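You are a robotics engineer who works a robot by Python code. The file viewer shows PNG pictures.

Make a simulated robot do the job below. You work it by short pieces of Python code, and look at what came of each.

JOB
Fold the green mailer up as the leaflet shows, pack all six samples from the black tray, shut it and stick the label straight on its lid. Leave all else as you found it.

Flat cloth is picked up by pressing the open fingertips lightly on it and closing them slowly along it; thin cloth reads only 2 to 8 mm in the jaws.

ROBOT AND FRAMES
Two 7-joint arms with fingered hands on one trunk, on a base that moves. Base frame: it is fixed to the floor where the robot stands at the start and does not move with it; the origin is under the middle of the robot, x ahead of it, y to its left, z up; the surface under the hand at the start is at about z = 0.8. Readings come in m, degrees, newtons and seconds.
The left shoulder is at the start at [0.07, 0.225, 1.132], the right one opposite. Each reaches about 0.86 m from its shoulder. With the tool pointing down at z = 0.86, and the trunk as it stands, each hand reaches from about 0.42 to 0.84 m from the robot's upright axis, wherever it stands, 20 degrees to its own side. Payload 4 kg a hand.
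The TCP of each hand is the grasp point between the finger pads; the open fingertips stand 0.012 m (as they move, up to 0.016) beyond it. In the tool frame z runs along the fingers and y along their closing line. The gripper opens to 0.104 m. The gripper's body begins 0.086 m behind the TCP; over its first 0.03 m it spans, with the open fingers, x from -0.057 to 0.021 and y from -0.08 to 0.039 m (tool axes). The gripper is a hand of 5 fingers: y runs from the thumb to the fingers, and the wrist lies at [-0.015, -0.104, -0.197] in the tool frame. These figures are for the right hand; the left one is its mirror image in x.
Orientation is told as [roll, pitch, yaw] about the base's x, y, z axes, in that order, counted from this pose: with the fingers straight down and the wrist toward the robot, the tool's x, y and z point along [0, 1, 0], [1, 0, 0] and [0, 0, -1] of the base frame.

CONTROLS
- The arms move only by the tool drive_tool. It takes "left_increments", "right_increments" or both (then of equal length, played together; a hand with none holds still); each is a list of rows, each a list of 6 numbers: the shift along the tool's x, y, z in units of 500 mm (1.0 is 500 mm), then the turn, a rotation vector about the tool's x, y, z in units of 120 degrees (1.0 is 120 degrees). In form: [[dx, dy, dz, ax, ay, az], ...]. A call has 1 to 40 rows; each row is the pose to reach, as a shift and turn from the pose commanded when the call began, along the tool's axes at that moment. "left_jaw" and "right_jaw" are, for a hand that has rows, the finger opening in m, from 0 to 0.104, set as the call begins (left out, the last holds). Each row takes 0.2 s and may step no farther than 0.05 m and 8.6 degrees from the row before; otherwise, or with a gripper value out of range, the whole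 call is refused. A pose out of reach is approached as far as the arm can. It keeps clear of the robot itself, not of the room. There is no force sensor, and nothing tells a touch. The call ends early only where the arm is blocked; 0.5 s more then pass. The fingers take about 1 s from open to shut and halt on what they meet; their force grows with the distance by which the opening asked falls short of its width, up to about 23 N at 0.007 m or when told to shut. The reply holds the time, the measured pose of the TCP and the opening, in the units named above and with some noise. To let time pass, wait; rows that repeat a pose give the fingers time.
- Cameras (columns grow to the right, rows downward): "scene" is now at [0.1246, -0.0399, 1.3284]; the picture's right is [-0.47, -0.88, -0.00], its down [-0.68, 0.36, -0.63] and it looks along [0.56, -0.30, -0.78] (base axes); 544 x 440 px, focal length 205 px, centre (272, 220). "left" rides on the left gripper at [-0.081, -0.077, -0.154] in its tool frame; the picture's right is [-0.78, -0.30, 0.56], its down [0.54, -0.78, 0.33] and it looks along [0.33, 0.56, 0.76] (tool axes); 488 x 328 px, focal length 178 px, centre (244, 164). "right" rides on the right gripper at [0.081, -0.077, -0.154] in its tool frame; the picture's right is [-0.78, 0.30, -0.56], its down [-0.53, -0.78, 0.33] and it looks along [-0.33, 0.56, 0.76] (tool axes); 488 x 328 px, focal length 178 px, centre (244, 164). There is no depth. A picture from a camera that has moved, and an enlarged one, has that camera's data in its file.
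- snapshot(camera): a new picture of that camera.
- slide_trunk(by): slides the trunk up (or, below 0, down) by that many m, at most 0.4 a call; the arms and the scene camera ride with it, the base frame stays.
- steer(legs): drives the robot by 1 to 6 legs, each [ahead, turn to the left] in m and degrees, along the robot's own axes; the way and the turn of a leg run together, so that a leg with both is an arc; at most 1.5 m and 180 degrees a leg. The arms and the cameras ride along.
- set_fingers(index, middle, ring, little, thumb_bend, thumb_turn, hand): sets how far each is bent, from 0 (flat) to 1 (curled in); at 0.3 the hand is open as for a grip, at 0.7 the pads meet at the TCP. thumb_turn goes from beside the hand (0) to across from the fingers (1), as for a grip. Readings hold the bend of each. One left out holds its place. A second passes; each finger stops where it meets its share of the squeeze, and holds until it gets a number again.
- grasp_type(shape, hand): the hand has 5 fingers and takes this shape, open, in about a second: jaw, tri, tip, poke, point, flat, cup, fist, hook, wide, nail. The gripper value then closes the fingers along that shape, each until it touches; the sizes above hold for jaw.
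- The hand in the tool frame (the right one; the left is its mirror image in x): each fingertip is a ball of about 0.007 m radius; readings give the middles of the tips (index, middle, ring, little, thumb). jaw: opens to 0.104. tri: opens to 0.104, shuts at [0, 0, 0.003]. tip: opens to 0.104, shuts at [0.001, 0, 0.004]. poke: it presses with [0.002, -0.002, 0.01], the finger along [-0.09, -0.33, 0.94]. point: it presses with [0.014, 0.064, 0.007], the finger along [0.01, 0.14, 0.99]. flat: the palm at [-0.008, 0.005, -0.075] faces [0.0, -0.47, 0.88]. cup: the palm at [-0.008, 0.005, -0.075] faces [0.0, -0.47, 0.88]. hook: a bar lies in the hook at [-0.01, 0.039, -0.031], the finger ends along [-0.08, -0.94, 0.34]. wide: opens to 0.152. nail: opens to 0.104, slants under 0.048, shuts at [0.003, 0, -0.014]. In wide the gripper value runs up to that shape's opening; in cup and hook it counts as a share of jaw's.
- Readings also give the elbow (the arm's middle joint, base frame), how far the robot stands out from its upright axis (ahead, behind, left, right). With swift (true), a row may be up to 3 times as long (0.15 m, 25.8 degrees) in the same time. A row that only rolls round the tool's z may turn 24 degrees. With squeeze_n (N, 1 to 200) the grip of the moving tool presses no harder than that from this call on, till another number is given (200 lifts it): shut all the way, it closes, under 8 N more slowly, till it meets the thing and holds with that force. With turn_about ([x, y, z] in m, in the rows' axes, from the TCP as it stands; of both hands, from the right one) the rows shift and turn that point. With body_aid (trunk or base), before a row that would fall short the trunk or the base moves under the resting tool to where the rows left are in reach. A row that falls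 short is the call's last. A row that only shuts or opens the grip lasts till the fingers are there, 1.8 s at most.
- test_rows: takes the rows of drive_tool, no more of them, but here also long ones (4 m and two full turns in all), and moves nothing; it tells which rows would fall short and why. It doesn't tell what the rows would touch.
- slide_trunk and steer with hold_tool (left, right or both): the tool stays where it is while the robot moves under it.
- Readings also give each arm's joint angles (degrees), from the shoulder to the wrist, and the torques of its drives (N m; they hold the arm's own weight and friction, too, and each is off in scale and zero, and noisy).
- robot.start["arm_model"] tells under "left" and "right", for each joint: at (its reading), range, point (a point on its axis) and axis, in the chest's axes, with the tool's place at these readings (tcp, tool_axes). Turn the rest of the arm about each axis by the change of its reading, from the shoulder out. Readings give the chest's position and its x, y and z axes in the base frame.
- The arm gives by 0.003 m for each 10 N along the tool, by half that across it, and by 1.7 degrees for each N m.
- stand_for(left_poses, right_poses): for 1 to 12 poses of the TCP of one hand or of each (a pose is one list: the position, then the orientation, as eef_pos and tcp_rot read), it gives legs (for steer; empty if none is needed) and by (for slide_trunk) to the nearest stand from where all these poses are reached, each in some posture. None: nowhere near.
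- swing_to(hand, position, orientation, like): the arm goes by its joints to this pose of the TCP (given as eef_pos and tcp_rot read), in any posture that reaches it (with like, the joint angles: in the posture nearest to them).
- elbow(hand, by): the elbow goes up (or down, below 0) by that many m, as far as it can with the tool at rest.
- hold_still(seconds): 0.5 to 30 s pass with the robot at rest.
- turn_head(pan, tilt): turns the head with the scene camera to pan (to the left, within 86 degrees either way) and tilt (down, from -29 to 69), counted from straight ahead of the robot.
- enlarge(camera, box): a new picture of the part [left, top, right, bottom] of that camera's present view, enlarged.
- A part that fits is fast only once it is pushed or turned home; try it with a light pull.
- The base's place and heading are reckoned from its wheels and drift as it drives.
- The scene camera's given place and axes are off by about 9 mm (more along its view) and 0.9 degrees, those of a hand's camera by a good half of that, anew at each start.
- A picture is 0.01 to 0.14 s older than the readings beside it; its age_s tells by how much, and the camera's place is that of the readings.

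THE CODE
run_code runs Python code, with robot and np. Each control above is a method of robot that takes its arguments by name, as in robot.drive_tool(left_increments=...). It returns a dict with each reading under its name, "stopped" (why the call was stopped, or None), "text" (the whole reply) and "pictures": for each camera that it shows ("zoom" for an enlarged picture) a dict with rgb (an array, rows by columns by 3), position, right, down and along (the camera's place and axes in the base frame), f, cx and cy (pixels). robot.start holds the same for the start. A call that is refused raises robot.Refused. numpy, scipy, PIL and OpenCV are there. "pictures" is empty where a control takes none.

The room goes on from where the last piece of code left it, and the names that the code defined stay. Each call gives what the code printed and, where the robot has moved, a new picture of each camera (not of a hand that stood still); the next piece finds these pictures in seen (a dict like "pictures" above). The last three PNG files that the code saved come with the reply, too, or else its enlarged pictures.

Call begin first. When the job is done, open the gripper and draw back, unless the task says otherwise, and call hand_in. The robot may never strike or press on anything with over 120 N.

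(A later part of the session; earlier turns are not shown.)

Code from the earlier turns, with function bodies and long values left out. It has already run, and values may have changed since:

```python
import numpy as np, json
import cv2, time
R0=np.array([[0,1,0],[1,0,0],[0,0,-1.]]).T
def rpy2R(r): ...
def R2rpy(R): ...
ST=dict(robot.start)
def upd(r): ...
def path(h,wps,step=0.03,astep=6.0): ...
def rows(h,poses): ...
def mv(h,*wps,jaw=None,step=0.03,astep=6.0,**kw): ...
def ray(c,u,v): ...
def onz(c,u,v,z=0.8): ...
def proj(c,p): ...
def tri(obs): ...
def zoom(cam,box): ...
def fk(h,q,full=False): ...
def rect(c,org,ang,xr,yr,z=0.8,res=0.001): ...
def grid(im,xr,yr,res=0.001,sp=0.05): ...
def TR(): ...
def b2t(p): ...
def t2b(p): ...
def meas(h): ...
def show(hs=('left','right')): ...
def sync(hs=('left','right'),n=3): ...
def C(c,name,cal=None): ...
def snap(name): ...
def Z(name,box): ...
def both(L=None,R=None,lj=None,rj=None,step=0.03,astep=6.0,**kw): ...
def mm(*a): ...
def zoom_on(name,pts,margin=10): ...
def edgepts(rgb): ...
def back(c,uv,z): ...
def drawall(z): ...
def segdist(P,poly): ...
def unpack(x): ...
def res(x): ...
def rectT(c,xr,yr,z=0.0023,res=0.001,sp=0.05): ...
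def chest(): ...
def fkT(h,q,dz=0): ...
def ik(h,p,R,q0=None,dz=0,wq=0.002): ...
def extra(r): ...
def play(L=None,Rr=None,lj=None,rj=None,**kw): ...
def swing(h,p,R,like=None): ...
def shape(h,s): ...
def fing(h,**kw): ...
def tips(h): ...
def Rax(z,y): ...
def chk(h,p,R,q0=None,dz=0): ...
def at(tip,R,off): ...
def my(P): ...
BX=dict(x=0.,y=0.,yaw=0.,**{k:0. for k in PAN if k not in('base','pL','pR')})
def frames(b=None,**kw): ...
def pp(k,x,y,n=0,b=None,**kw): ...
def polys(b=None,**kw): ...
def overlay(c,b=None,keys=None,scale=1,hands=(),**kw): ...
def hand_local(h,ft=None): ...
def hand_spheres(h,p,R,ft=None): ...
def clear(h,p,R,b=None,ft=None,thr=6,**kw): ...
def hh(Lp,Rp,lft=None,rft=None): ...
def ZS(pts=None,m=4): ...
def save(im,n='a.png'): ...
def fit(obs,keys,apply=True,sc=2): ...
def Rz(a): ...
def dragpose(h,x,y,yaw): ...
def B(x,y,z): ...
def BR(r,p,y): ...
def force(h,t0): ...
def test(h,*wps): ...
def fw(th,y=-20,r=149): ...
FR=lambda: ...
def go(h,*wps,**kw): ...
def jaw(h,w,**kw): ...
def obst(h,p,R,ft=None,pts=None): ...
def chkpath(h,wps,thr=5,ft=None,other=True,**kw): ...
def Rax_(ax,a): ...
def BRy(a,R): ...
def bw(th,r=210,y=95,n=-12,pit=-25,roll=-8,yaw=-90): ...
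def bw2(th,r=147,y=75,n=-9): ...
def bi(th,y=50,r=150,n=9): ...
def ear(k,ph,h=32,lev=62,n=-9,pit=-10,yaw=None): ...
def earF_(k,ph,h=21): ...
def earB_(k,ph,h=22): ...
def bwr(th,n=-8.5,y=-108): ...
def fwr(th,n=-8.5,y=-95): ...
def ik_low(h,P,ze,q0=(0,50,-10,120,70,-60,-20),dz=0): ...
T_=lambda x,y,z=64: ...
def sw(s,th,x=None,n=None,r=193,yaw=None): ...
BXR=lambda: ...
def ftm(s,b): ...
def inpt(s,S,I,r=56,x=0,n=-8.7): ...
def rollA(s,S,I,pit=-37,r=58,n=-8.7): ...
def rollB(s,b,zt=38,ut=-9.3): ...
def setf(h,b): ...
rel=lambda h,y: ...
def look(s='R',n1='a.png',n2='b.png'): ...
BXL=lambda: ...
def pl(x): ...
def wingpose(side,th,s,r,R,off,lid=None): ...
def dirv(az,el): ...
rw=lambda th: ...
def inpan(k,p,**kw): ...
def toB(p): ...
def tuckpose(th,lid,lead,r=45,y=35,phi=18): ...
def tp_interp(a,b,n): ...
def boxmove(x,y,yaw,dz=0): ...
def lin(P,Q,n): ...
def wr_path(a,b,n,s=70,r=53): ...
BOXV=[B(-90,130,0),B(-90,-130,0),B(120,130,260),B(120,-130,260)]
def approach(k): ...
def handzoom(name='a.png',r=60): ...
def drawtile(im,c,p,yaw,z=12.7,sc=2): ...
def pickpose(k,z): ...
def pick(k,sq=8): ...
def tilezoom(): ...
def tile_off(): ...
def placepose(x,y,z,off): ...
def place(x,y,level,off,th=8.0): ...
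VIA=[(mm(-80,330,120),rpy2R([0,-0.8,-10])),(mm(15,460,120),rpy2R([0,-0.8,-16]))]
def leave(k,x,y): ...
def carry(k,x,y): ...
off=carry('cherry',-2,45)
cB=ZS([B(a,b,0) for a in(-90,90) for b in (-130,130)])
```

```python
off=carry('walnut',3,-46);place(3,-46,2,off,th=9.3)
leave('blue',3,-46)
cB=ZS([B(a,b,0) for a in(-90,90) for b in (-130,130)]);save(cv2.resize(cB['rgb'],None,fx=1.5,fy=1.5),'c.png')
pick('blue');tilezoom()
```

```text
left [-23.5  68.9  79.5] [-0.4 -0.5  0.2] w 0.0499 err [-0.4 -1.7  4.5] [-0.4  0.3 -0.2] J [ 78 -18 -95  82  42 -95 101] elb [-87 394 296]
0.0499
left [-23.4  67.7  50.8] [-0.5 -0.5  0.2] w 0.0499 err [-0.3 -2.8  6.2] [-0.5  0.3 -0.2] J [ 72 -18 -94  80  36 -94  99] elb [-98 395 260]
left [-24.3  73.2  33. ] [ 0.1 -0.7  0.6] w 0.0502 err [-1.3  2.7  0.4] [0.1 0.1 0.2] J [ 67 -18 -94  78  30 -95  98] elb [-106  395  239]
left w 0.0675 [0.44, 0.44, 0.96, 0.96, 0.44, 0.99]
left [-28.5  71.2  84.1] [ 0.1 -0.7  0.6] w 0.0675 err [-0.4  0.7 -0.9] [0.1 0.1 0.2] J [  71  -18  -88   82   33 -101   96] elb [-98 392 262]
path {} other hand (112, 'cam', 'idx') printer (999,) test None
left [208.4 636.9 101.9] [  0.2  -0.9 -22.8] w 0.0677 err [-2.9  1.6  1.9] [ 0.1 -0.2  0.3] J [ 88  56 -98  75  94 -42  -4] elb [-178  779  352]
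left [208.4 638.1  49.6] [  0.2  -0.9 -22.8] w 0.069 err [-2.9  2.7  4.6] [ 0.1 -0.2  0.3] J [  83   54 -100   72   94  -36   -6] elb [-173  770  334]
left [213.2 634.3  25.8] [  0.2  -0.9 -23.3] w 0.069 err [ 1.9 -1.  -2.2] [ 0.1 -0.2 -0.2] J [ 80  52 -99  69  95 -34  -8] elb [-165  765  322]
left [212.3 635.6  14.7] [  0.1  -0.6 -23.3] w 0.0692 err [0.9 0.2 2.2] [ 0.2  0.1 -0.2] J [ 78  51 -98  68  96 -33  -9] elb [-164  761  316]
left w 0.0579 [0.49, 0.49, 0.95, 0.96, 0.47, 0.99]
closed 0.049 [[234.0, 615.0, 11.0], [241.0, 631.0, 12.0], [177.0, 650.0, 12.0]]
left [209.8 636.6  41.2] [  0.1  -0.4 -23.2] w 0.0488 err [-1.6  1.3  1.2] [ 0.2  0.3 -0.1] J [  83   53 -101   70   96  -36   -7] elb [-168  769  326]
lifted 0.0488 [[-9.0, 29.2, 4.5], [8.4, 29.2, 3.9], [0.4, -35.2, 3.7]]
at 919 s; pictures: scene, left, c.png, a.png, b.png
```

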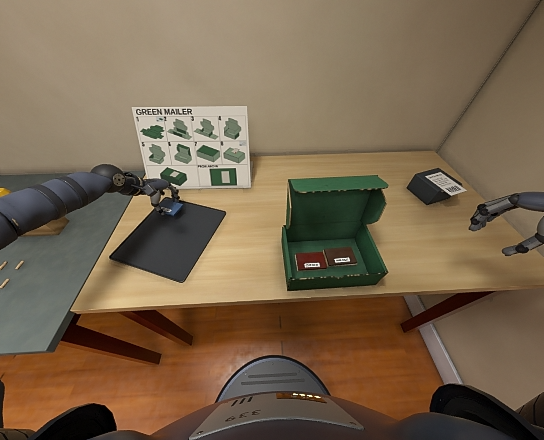

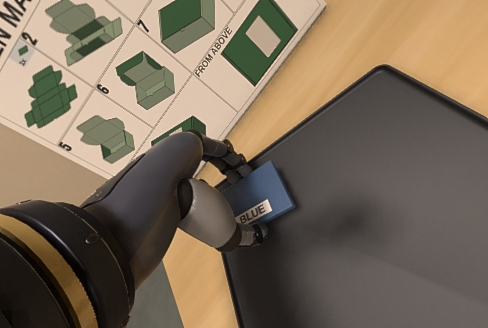

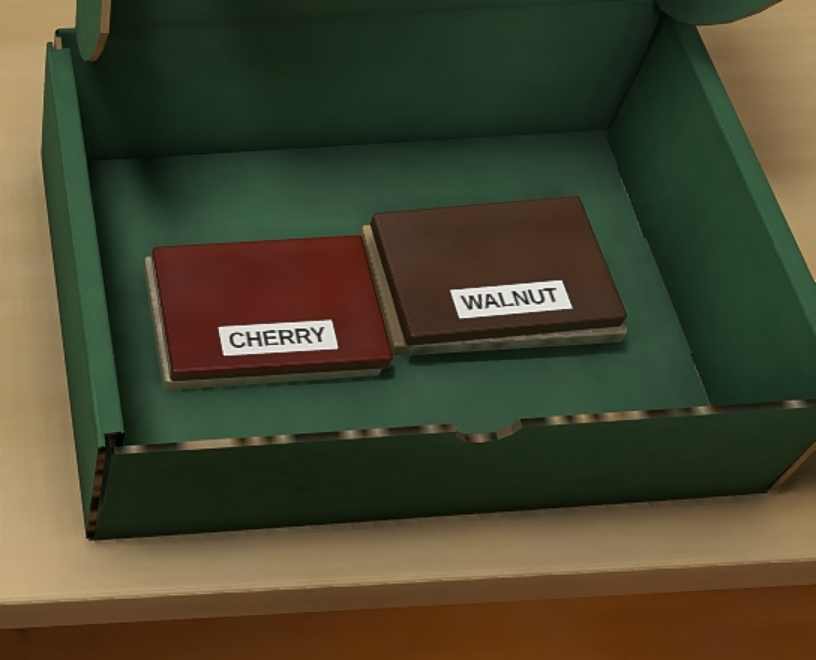

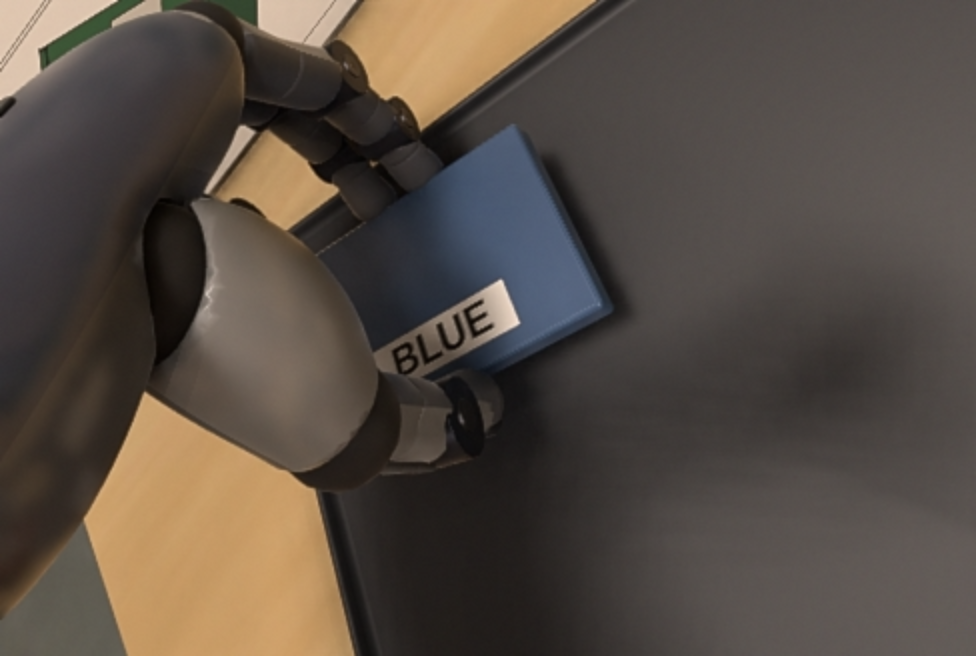

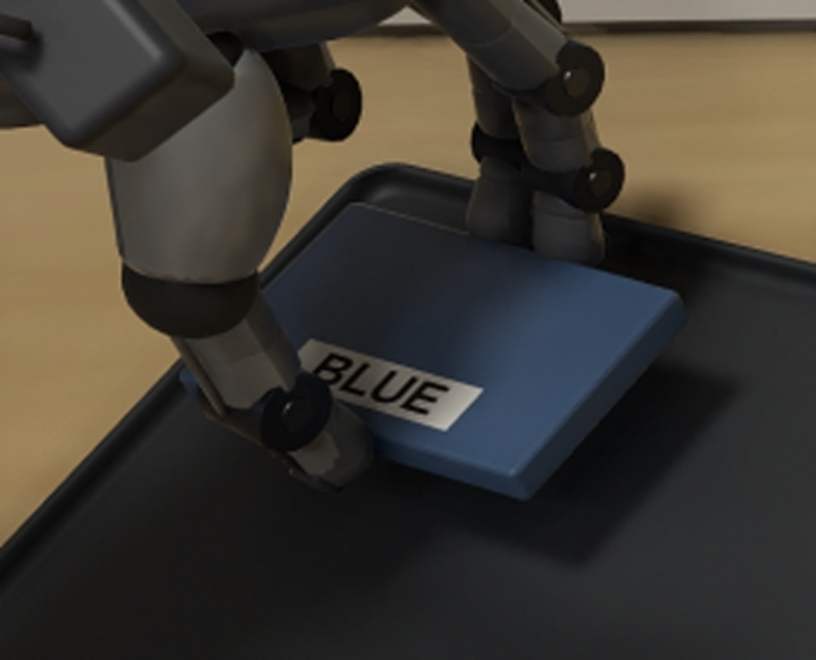

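```python
off=carry('blue',-2,47);place(-2,47,2,off,th=9.3)
go('left',placepose(-22,47,112,np.zeros(3)),placepose(-62,47,118,np.zeros(3)),VIA[0],(mm(-20,440,200),rpy2R([0,0,-25])),step=0.035)
cB=ZS(BOXV);save(overlay(cB,scale=2),'a.png')
c=C(zoom('scene',[128,102,252,192]),'scene');save(cv2.resize(c['rgb'],None,fx=2.5,fy=2.5,interpolation=cv2.INTER_CUBIC),'c.png')
```

```text
left [-28.8 162.9  76.9] [-0.  -0.7  0.2] w 0.048 err [-3.1 -0.6  1.9] [-0.   0.1 -0.2] J [ 78  -3 -96 102  41 -98 105] elb [-67 480 290]
0.048
left [-27.  163.7  45.8] [ 0.1 -0.7  0.2] w 0.048 err [-1.2  0.2  1.2] [ 0.1  0.1 -0.2] J [ 72  -2 -96 100  34 -98 103] elb [-73 484 255]
left [-26.5 164.   32.3] [ 0.  -0.7  0.3] w 0.048 err [-0.8  0.5 -0.3] [-0.   0.1 -0.1] J [ 68  -2 -94 100  30 -99 100] elb [-82 487 233]
left w 0.0691 [0.43, 0.44, 0.96, 0.97, 0.44, 0.99]
left [-29.1 164.1  86.9] [ 0.1 -0.8  0.1] w 0.0691 err [1.6 0.7 1.9] [ 0.1  0.  -0.3] J [  72   -2  -90  103   36 -103  100] elb [-74 482 263]
left [-19.2 440.3 198.6] [ -0.1   0.4 -24.9] w 0.0691 err [ 0.8  0.3 -1.4] [0.1 0.4 0.1] J [ 98  60 -91 135  68 -69  56] elb [-202  796  386]
at 936 s; pictures: scene, left, a.png, c.png
```

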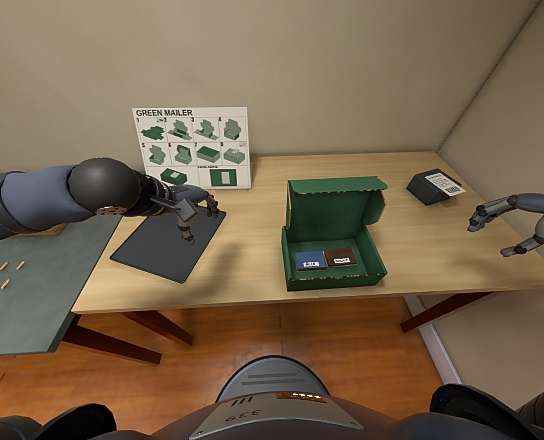

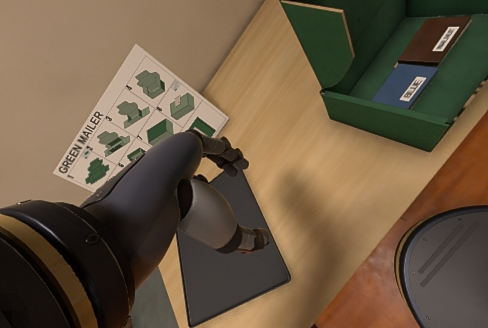

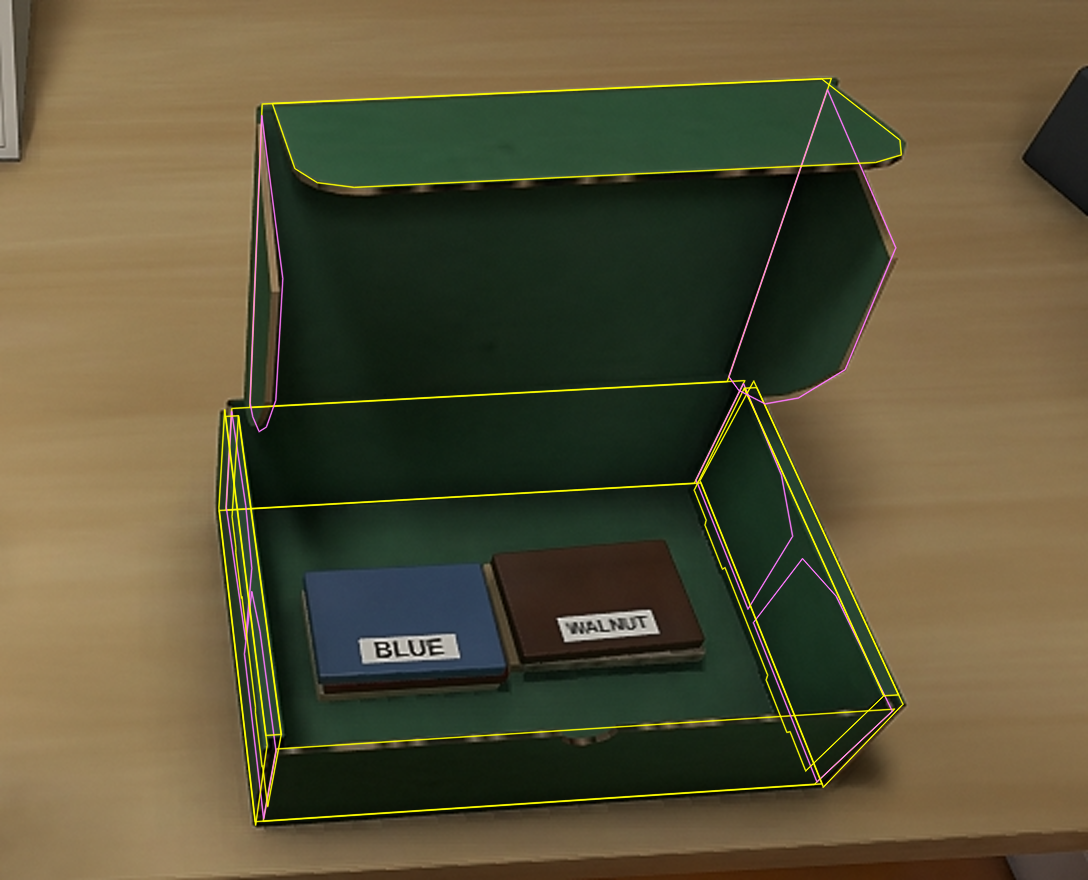

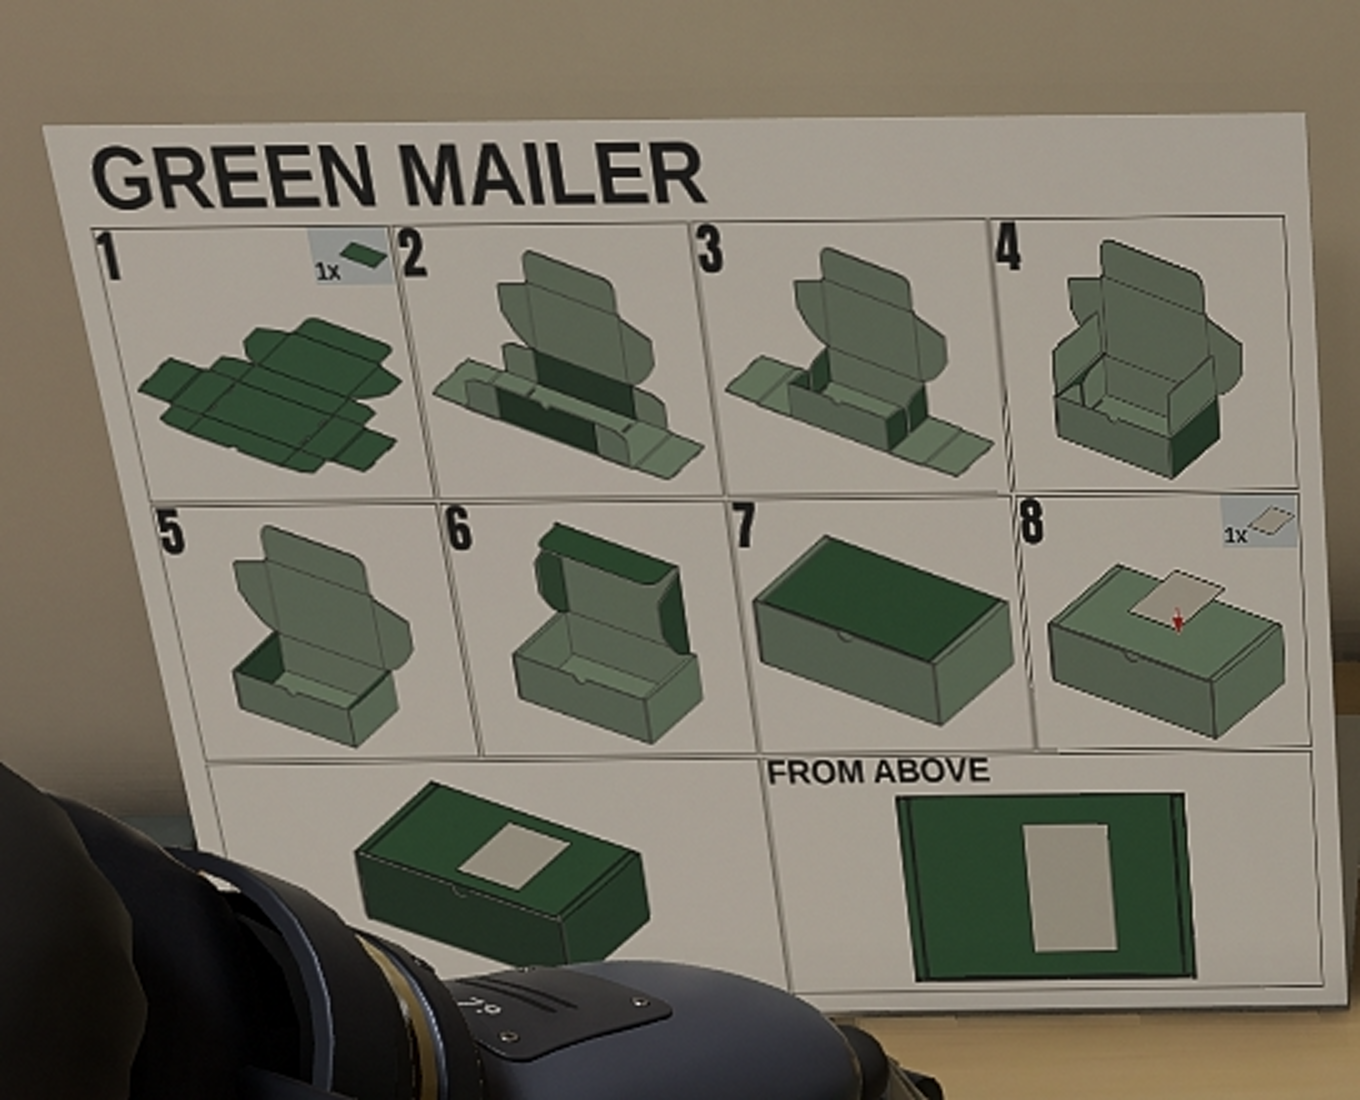

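```python
H=cv2.getPerspectiveTransform(np.float32([(895,795),(1185,792),(1197,978),(917,981)]),np.float32([(82.5,127),(82.5,-127),(-82.5,-127),(-82.5,127)]))
lb=cv2.perspectiveTransform(np.float32([[(1022,825),(1108,824),(1118,949),(1035,951)]]),H)[0];print(lb.round(1),lb.mean(0))
shape('left','jaw')
r=upd(robot.slide_trunk(by=0.15));extra(r)
r=upd(robot.steer(legs=[[0,63.0],[-0.268,0],[0,-61.5]]));extra(r);print(r['stopped'])
sync(n=1);show()
print(ST['robot x, y, heading'], (b2t([*ST['robot x, y, heading'][:2],0.8])*1000).round())
c=C(snap('scene'),'scene');save(overlay(c,scale=2),'a.png')
```

```text
[[ 55.5  18.4]
 [ 55.6 -57.4]
 [-55.3 -57.5]
 [-56.3  17.5]] [ -0.08489132 -19.722252  ]
None
left [-146.   217.3  349. ] [  0.    0.4 -23. ] w 0.1031 err [0. 0. 0.] [0. 0. 0.] J [ 98  60 -91 135  68 -69  56] elb [-341  565  533]
right [-217.9 -395.3  372. ] [15.  -0.2 21.7] w 0.0499 err [0. 0. 0.] [ 0. -0.  0.] J [ 71 112 -68 110 126 -61 -23] elb [-599 -478  551]
[-0.0123, 0.0084, -18.3] [-584.   62.    0.]
at 947 s; pictures: scene, right, left, a.png
```

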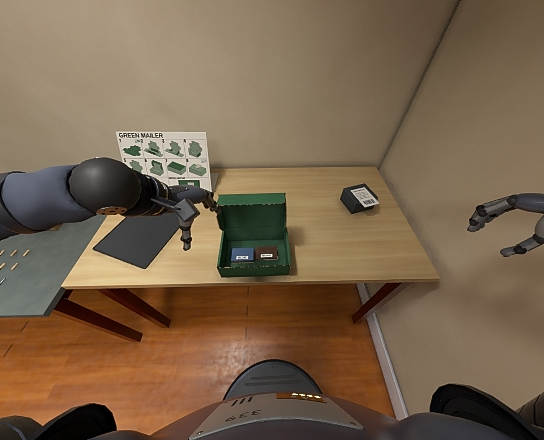

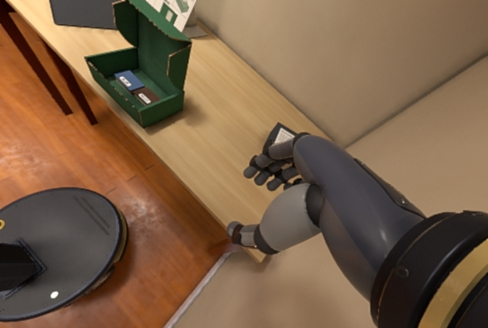

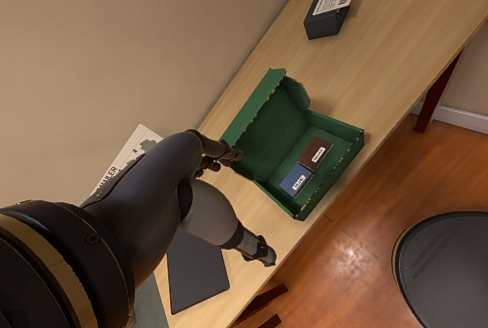

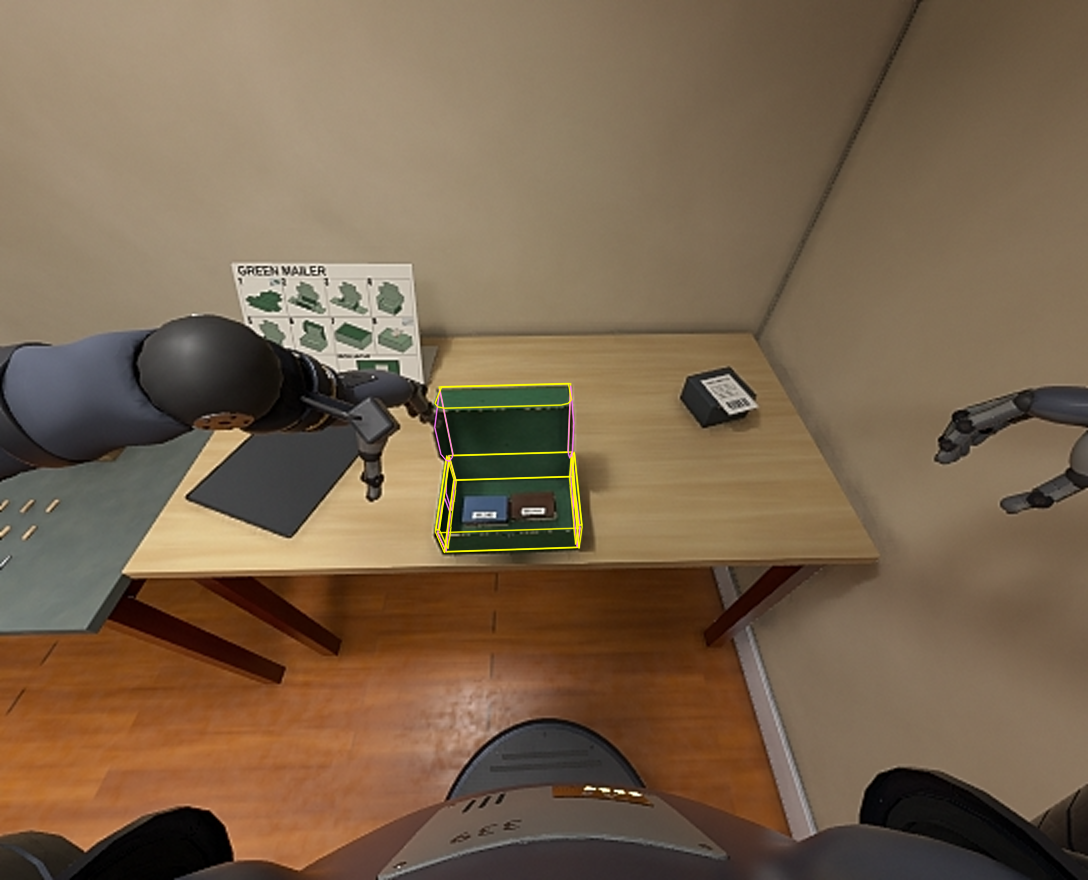

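```python
go('right',(mm(-100,-200,370),rpy2R([25,0,35])))
r=upd(robot.slide_trunk(by=-0.13));extra(r);sync(n=1)
RWR=BR(0,0,45)@R0.T@rpy2R([45,0,0])
P=(B(10,-215,90),RWR);print(toB(P[0]+RWR@mm(81,-77,-154)));chkpath('right',[P],thr=20)
go('right',P);sync(n=1)
cB=ZS(BOXV);save(overlay(cB,scale=2),'a.png')
cr=C(zoom_on('right',BOXV[:2]+[B(100,130,260),B(100,-130,260),B(100,-130,0)],6),'right');save(overlay(cr,scale=2),'b.png')
```

```text
right [-102.4 -202.5  372.5] [24.9  0.2 34.9] w 0.0502 err [-2.4 -2.5  2.5] [-0.2  0.1 -0.1] J [ 69  74 -59 106 113 -66   1] elb [-402 -475  484]
[  -7.9 -305.9  256.2]
path {} other hand (290, 'idx', 'idx') printer (162, 'wrist') test None
right [-17.2 -93.9  91.4] [45.3 -0.1 45.7] w 0.0502 err [-2.3  4.5  1.4] [0.3 0.1 0.3] J [ 59  41 -64  64 123 -70 -23] elb [-276 -365  257]
at 955 s; pictures: scene, right, left, a.png, b.png
```

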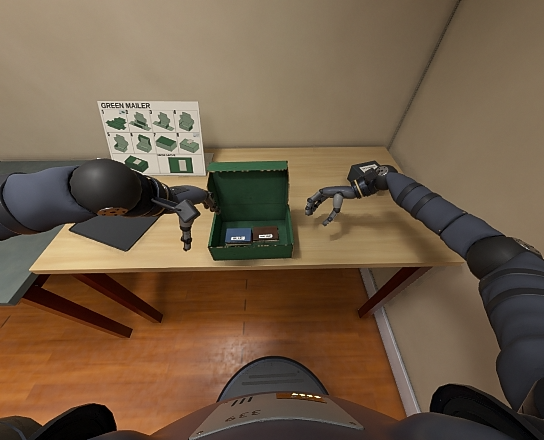

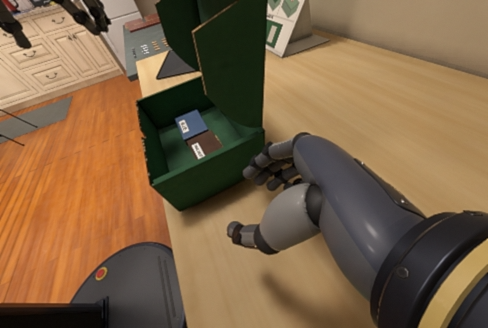

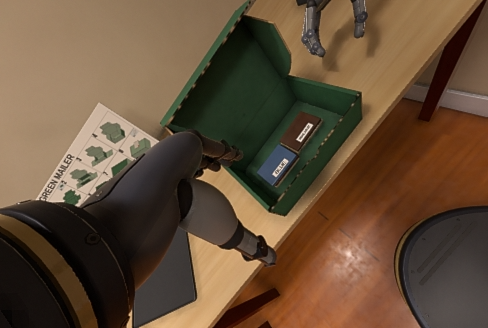

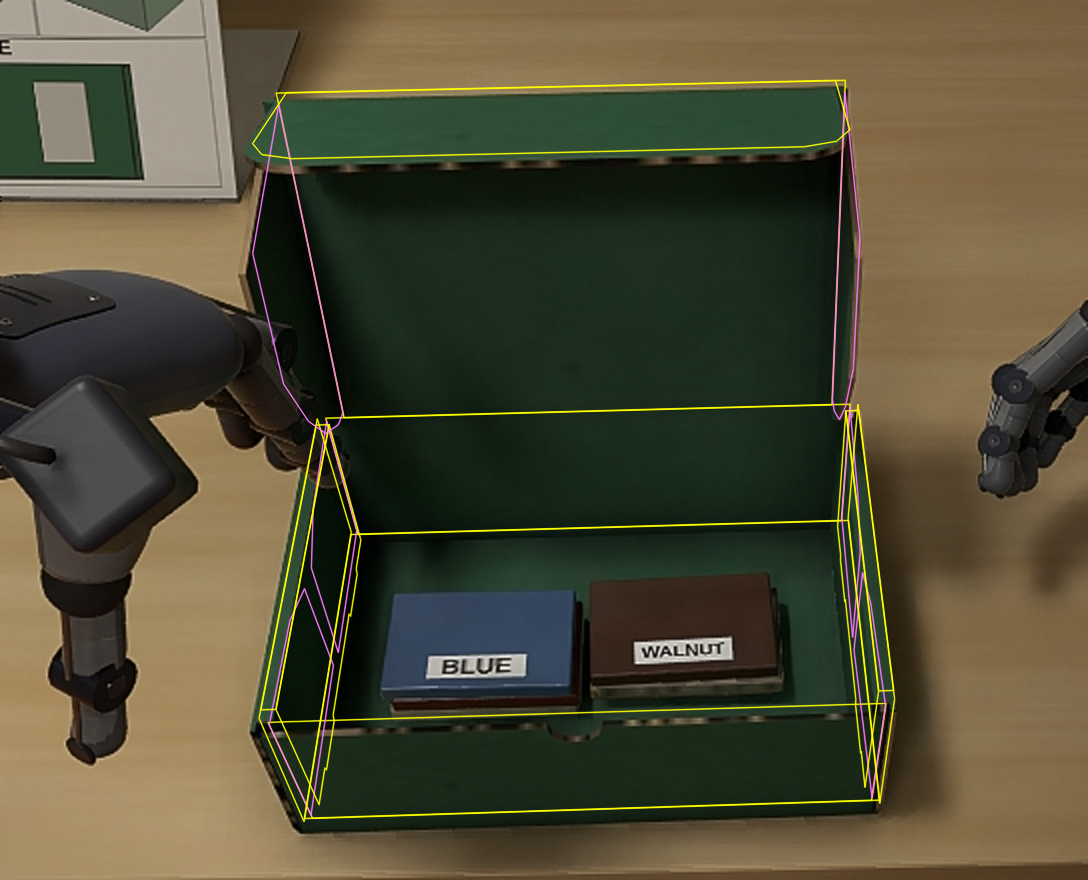

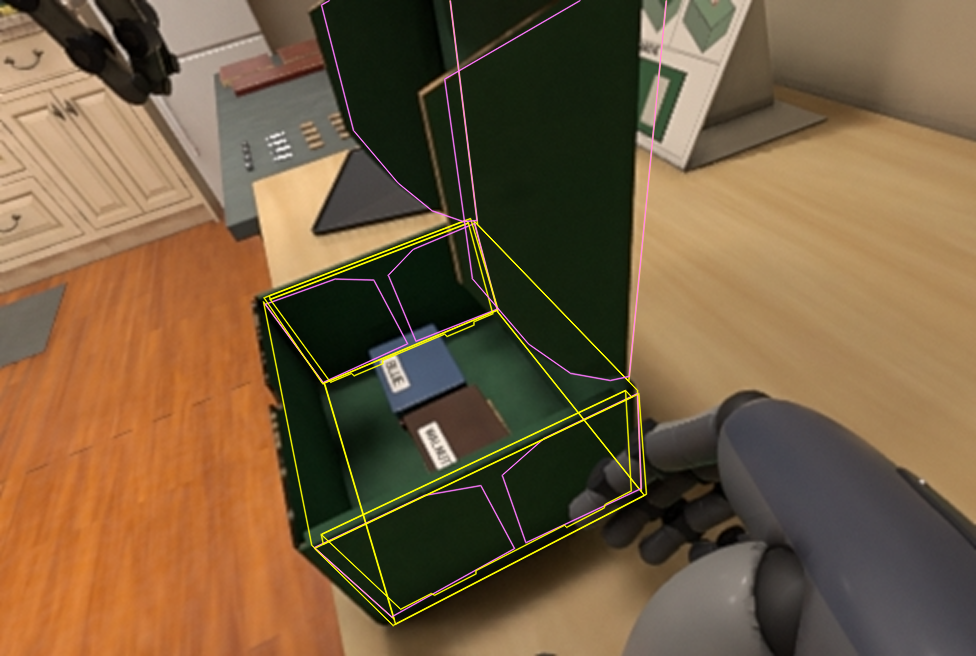

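```python
fit([(cB,'F',-162,0,575,721),(cB,'base',-82,126,299,833),(cB,'base',-82,-126,879,813),(cB,'SL',-82.5,208,251,731),(cB,'SR',-82.5,-208,896,700),(cB,'lid',321,116,263,103),(cB,'lid',321,-116,848,88),(cr,'SR',-82.5,-208,297,549),(cr,'base',-82,-126,377,627),(cr,'SL',-82.5,208,255,299)],['x','y','yaw','lid'])
RWR=BR(0,0,45)@R0.T@rpy2R([45,0,0])
go('right',(B(-60,-235,85),RWR));sync(('right',),1)
cr=C(snap('right'),'right');save(overlay(cr,scale=2),'b.png')
def FTjaw(w,h='left'):
    sg=-1 if h=='left' else 1;a=w/2+0.007
    return np.array([[sg*0.006,a,0.004],[-sg*0.011,a,0.004],[-sg*0.028,a+.001,0],[-sg*0.043,a,-0.016],[0,-a-.001,0.003]])
def wedge(lid,th,a=45,r=48,y=0,gapT=0,gapF=0):
    f=pp('lid',321-a,y,-8.2-gapF,lid=lid);t=pp('T',321+r,y,-8.2-gapT,lid=lid,T=th)
    d=f-t;L_=np.linalg.norm(d);yv=d/L_;xv=Rz(BX['yaw'])@np.array([0,1,0]);zv=np.cross(xv,yv)
    R=np.array([xv,yv,zv]).T
    return (f+t)/2-R@mm(0,0,3.5),R,L_-0.0145
for lid,th in ((40,84),(45,84),(45,110),(55,110),(62,110),(68,110),(72,108)):
    p,R,w=wedge(lid,th);print(lid,th,toB(p),R2rpy(R).round(),round(w,4),'tip',toB(pp('T',397,0,0,lid=lid,T=th)),{k:v for k,v in clear('left',p,R,ft=FTjaw(w),thr=8,lid=lid,T=th).items()});chk('left',p,R)
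```

```text
{'x': -32.2, 'y': 118.0, 'yaw': 0.6, 'lid': -8.3} res [-0.0, 2.0, -0.0, -1.0, -1.0, -1.0, 5.0, 1.0, -6.0, 10.0, 1.0, -0.0, -1.0, 1.0, 5.0, 1.0, 6.0, 0.0, 1.0, 2.0]
right [ -89.3 -118.8   84.8] [45.1  0.  45.5] w 0.0502 err [ 0.4 -1.2 -0.2] [ 0.1  0.1 -0.1] J [ 53  54 -64  84 125 -63 -21] elb [-339 -420  260]
40 84 [-19.    0.  186.5] [-0.  9.  1.] 0.0656 tip [-78.5   0.  167.2] {'idx-lid': -1, 'mid-lid': -1, 'ring-lid': 3, 'thumb-T': 1}
left [ 95  28 -93 105  66 -82  79] err 0.0 elb [-219.  428.  405.] wr [-125.  132.  397.]
45 84 [-27.7  -0.  177.1] [0. 4. 1.] 0.0656 tip [-85.3   0.  152.7] {'idx-lid': -1, 'mid-lid': -1, 'ring-lid': 3, 'thumb-T': 1}
left [ 94  29 -94 111  59 -83  84] err 0.0 elb [-221.  434.  397.] wr [-152.  132.  380.]
45 110 [-21.4  -0.  168.7] [ -0. -10.   1.] 0.0523 tip [-59.1  -0.  130.7] {'idx-lid': 0, 'mid-lid': 0, 'ring-lid': 3, 'thumb-T': 1}
left [ 88  30 -95 119  39 -86  92] err 0.0 elb [-224.  439.  368.] wr [-191.  131.  345.]
55 110 [-34.9   0.  149.1] [  0. -20.   1.] 0.0523 tip [-65.4  -0.  105.2] {'idx-lid': 0, 'mid-lid': 0, 'ring-lid': 3, 'thumb-T': 1}
left [ 81  31 -97 125  20 -92  97] err 0.0 elb [-228.  440.  330.] wr [-233.  131.  298.]
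62 110 [-42.1   0.  134.1] [  0. -27.   1.] 0.0523 tip [-67.1  -0.   86.8] {'idx-lid': 0, 'mid-lid': 0, 'ring-lid': 3, 'thumb-T': 1}
left [  76   30 -100  127    6  -95   99] err 0.0 elb [-233.  438.  303.] wr [-257.  131.  262.]
68 110 [-46.9   0.  120.7] [  0. -33.   1.] 0.0523 tip [-66.7  -0.   71. ] {'idx-lid': 0, 'mid-lid': 0, 'ring-lid': 3, 'thumb-T': 1}
left [ 63  31 -95 127 -10 -96  94] err 0.0 elb [-256.  440.  245.] wr [-274.  130.  229.]
72 108 [-50.   -0.  111.7] [  0. -36.   1.] 0.0535 tip [-68.2  -0.   60.6] {'thumb-F': 2, 'idx-lid': 0, 'mid-lid': 0, 'ring-lid': 3, 'thumb-T': 1}
left [ 61  30 -98 126 -16 -97  95] err 0.0 elb [-261.  439.  236.] wr [-283.  130.  210.]
at 956 s; pictures: scene, right, b.png
```

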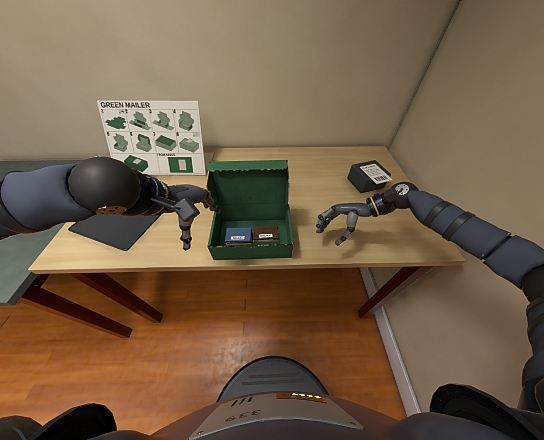

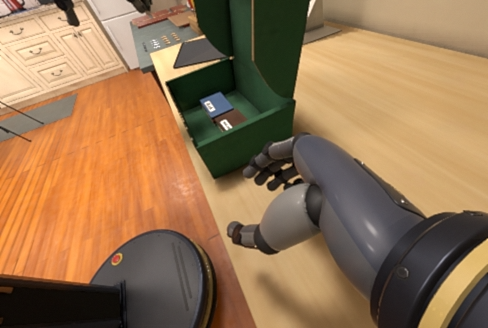

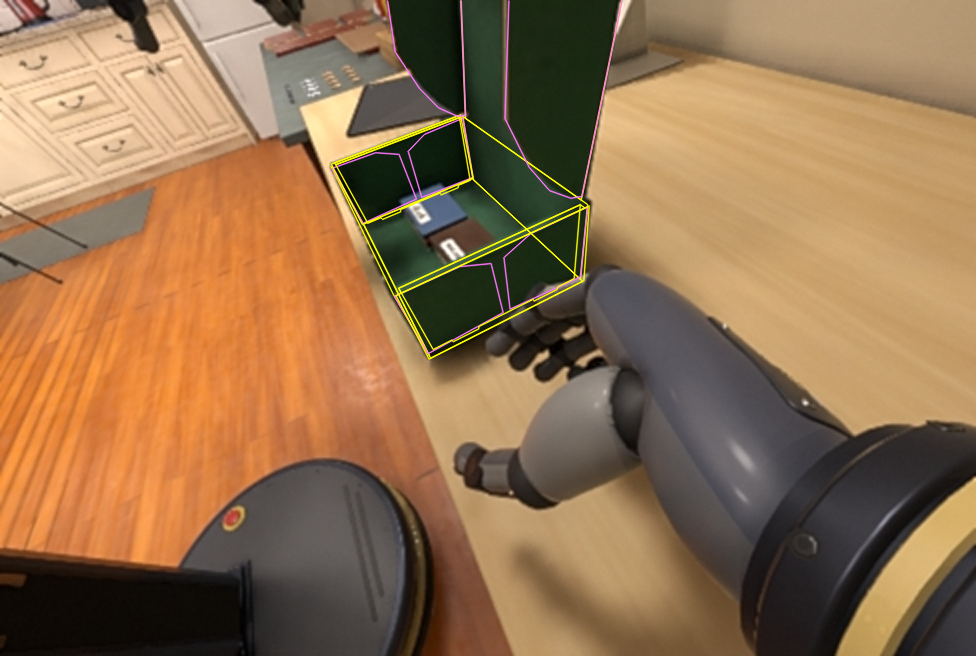

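```python
jaw('left',0.104)
FO=np.array([0.0025,0.059,0.0035])
def lidpull(lid,a,pitch,gap=0,y=0,fo=FO): return at(pp('lid',321-a,y,-8.2-gap,lid=lid),BR(0,pitch,0),fo)
wps=[(B(-40,60,300),BR(0,5,-10)),lidpull(-8,-35,8,18),lidpull(-8,18,8,12)]
chkpath('left',wps,thr=10)
seq=[(-8,18,8,4),(0,22,8,0),(10,27,8,0),(20,32,8,0),(25,35,8,0),(35,40,6,0),(45,45,4,0)]
for s in seq: print(s,clear('left',*lidpull(*s),thr=10,lid=s[0]))
go('left',*wps[:2]);sync(('left',),2);go('left',wps[2],step=0.015)
go('left',*[lidpull(*s) for s in seq[:5]],step=0.012)
def sideview(**kw):
    global cB,cr
    cB=ZS([B(-100,130,0),B(-100,-130,0),B(90,130,170),B(90,-130,170)]);save(overlay(cB,scale=2,**kw),'a.png')
    cr=C(zoom_on('right',[B(-110,130,0),B(-110,-130,0),B(90,130,180),B(90,-130,120),B(-110,130,180)],6),'right');save(overlay(cr,scale=2,**kw),'b.png')
sideview(lid=25)
```

```text
left w 0.1031 [0.31, 0.3, 0.3, 0.33, 0.33, 0.97]
path {'idx-lid': 7, 'idx-T': 7, 'mid-lid': 8, 'ring-lid': 8, 'lit-lid': 6, 'mid-T': 8, 'ring-T': 8, 'lit-T': 6} other hand (230, 'thumb', 'idx') printer (999,) test None
(-8, 18, 8, 4) {'idx-lid': 0, 'mid-lid': 1, 'ring-lid': 1, 'lit-lid': -1, 'idx-T': 0, 'mid-T': 1, 'ring-T': 1, 'lit-T': -1}
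(0, 22, 8, 0) {'idx-lid': -1, 'mid-lid': 0, 'ring-lid': 0, 'lit-lid': -3, 'idx-T': -1, 'mid-T': 0, 'ring-T': 0, 'lit-T': -3}
(10, 27, 8, 0) {'idx-lid': -1, 'mid-lid': 0, 'ring-lid': 2, 'lit-lid': 1, 'idx-T': 3, 'mid-T': 4, 'ring-T': 5, 'lit-T': 2}
(20, 32, 8, 0) {'idx-lid': -1, 'mid-lid': 0, 'ring-lid': 2, 'lit-lid': 5, 'idx-T': 9, 'mid-T': 10, 'ring-T': 10, 'lit-T': 8}
(25, 35, 8, 0) {'idx-lid': -1, 'mid-lid': 0, 'ring-lid': 2, 'lit-lid': 7}
(35, 40, 6, 0) {'idx-lid': -1, 'mid-lid': 0, 'ring-lid': 3, 'lit-lid': 9}
(45, 45, 4, 0) {'idx-lid': 0, 'mid-lid': 0, 'ring-lid': 3}
left [ 55.7 116.6 277.7] [0.2 8.2 0.7] w 0.1031 err [ 2.5  0.2 -2.6] [0.2 0.2 0.1] J [102  19 -90  76  76 -81  58] elb [-206  377  451]
left [ 37.  114.8 228.3] [0.1 7.8 0.5] w 0.1031 err [-1.1 -1.5 -0.9] [ 0.1 -0.2 -0.1] J [ 99  21 -93  84  72 -78  64] elb [-205  390  430]
left [-48.6 114.1 213.2] [0.  8.  0.5] w 0.1035 err [-1.4 -1.2  2. ] [ 0.   0.  -0.1] J [ 99  28 -93 105  69 -82  79] elb [-219  424  426]
at 963 s; pictures: scene, left, a.png, b.png
```

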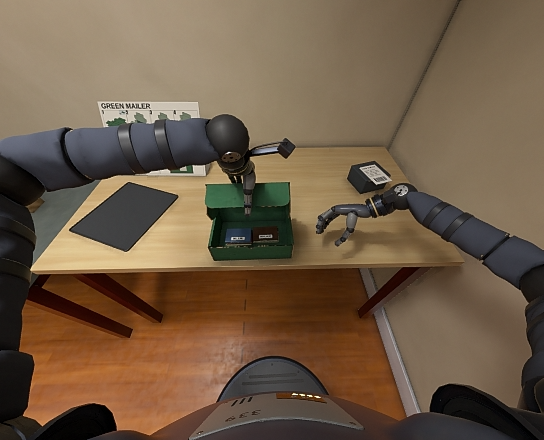

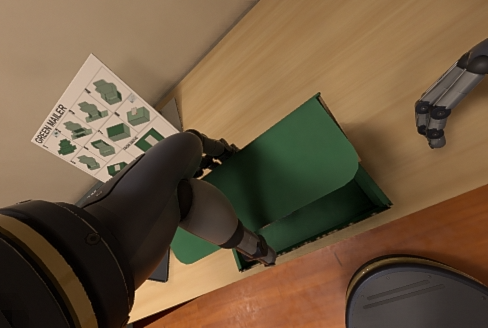

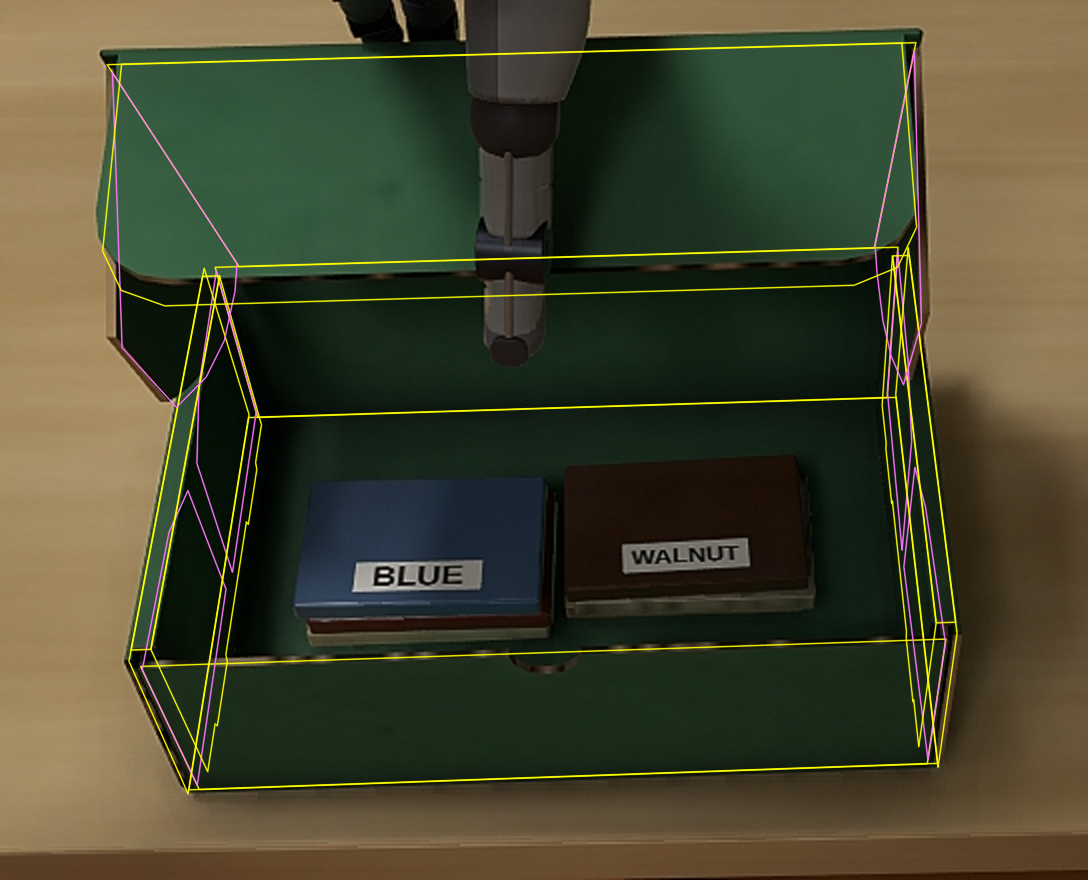

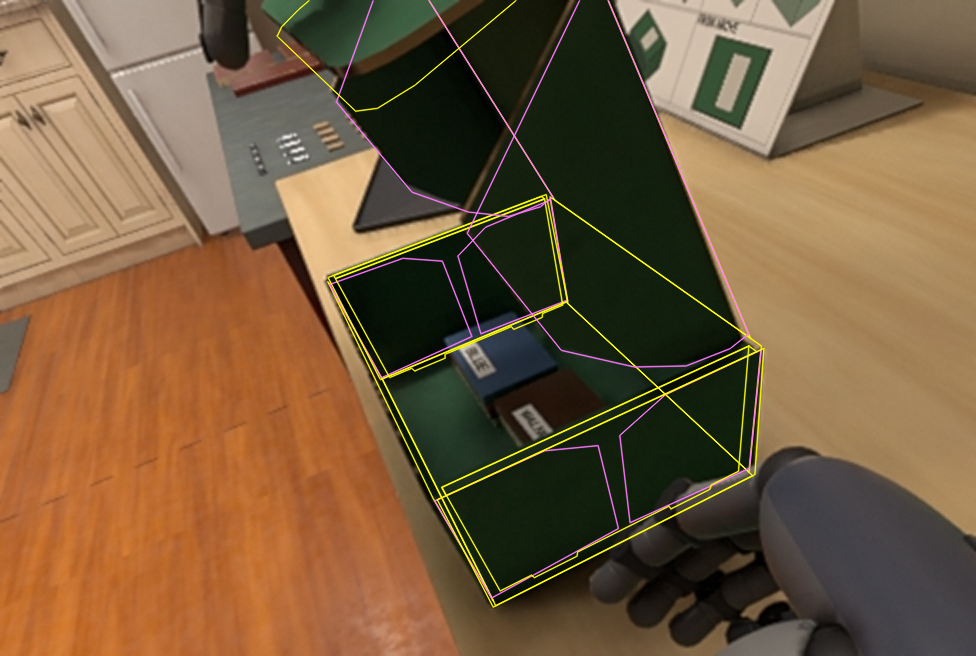

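```python
tl0=np.array(ST['left_joint torques'])
go('left',lidpull(31,38,7),lidpull(38,42,6),step=0.008)
sideview(lid=37)
def wingzoom(lid):
    ims=[]
    for sy,k in((1,'wL'),(-1,'wR')):
        c=ZS([B(-85,sy*135,80),B(85,sy*135,80),B(-85,sy*100,60),pp(k,321,sy*114,0,lid=lid),pp(k,290,sy*187,0,lid=lid)],2);ims.append(cv2.resize(c['rgb'],None,fx=1.6,fy=1.6,interpolation=cv2.INTER_CUBIC))
    im=np.hstack(ims).astype(float);save(np.clip(255*(im/255)**0.65,0,255).astype(np.uint8),'c.png')
wingzoom(37)
```

```text
left [-69.7 115.6 195.1] [0.1 5.8 0.8] w 0.101 err [-0.9  0.4  3.8] [ 0.1 -0.2  0.2] J [ 97  29 -95 111  64 -83  85] elb [-219  431  417]
at 964 s; pictures: scene, left, a.png, b.png, c.png
```

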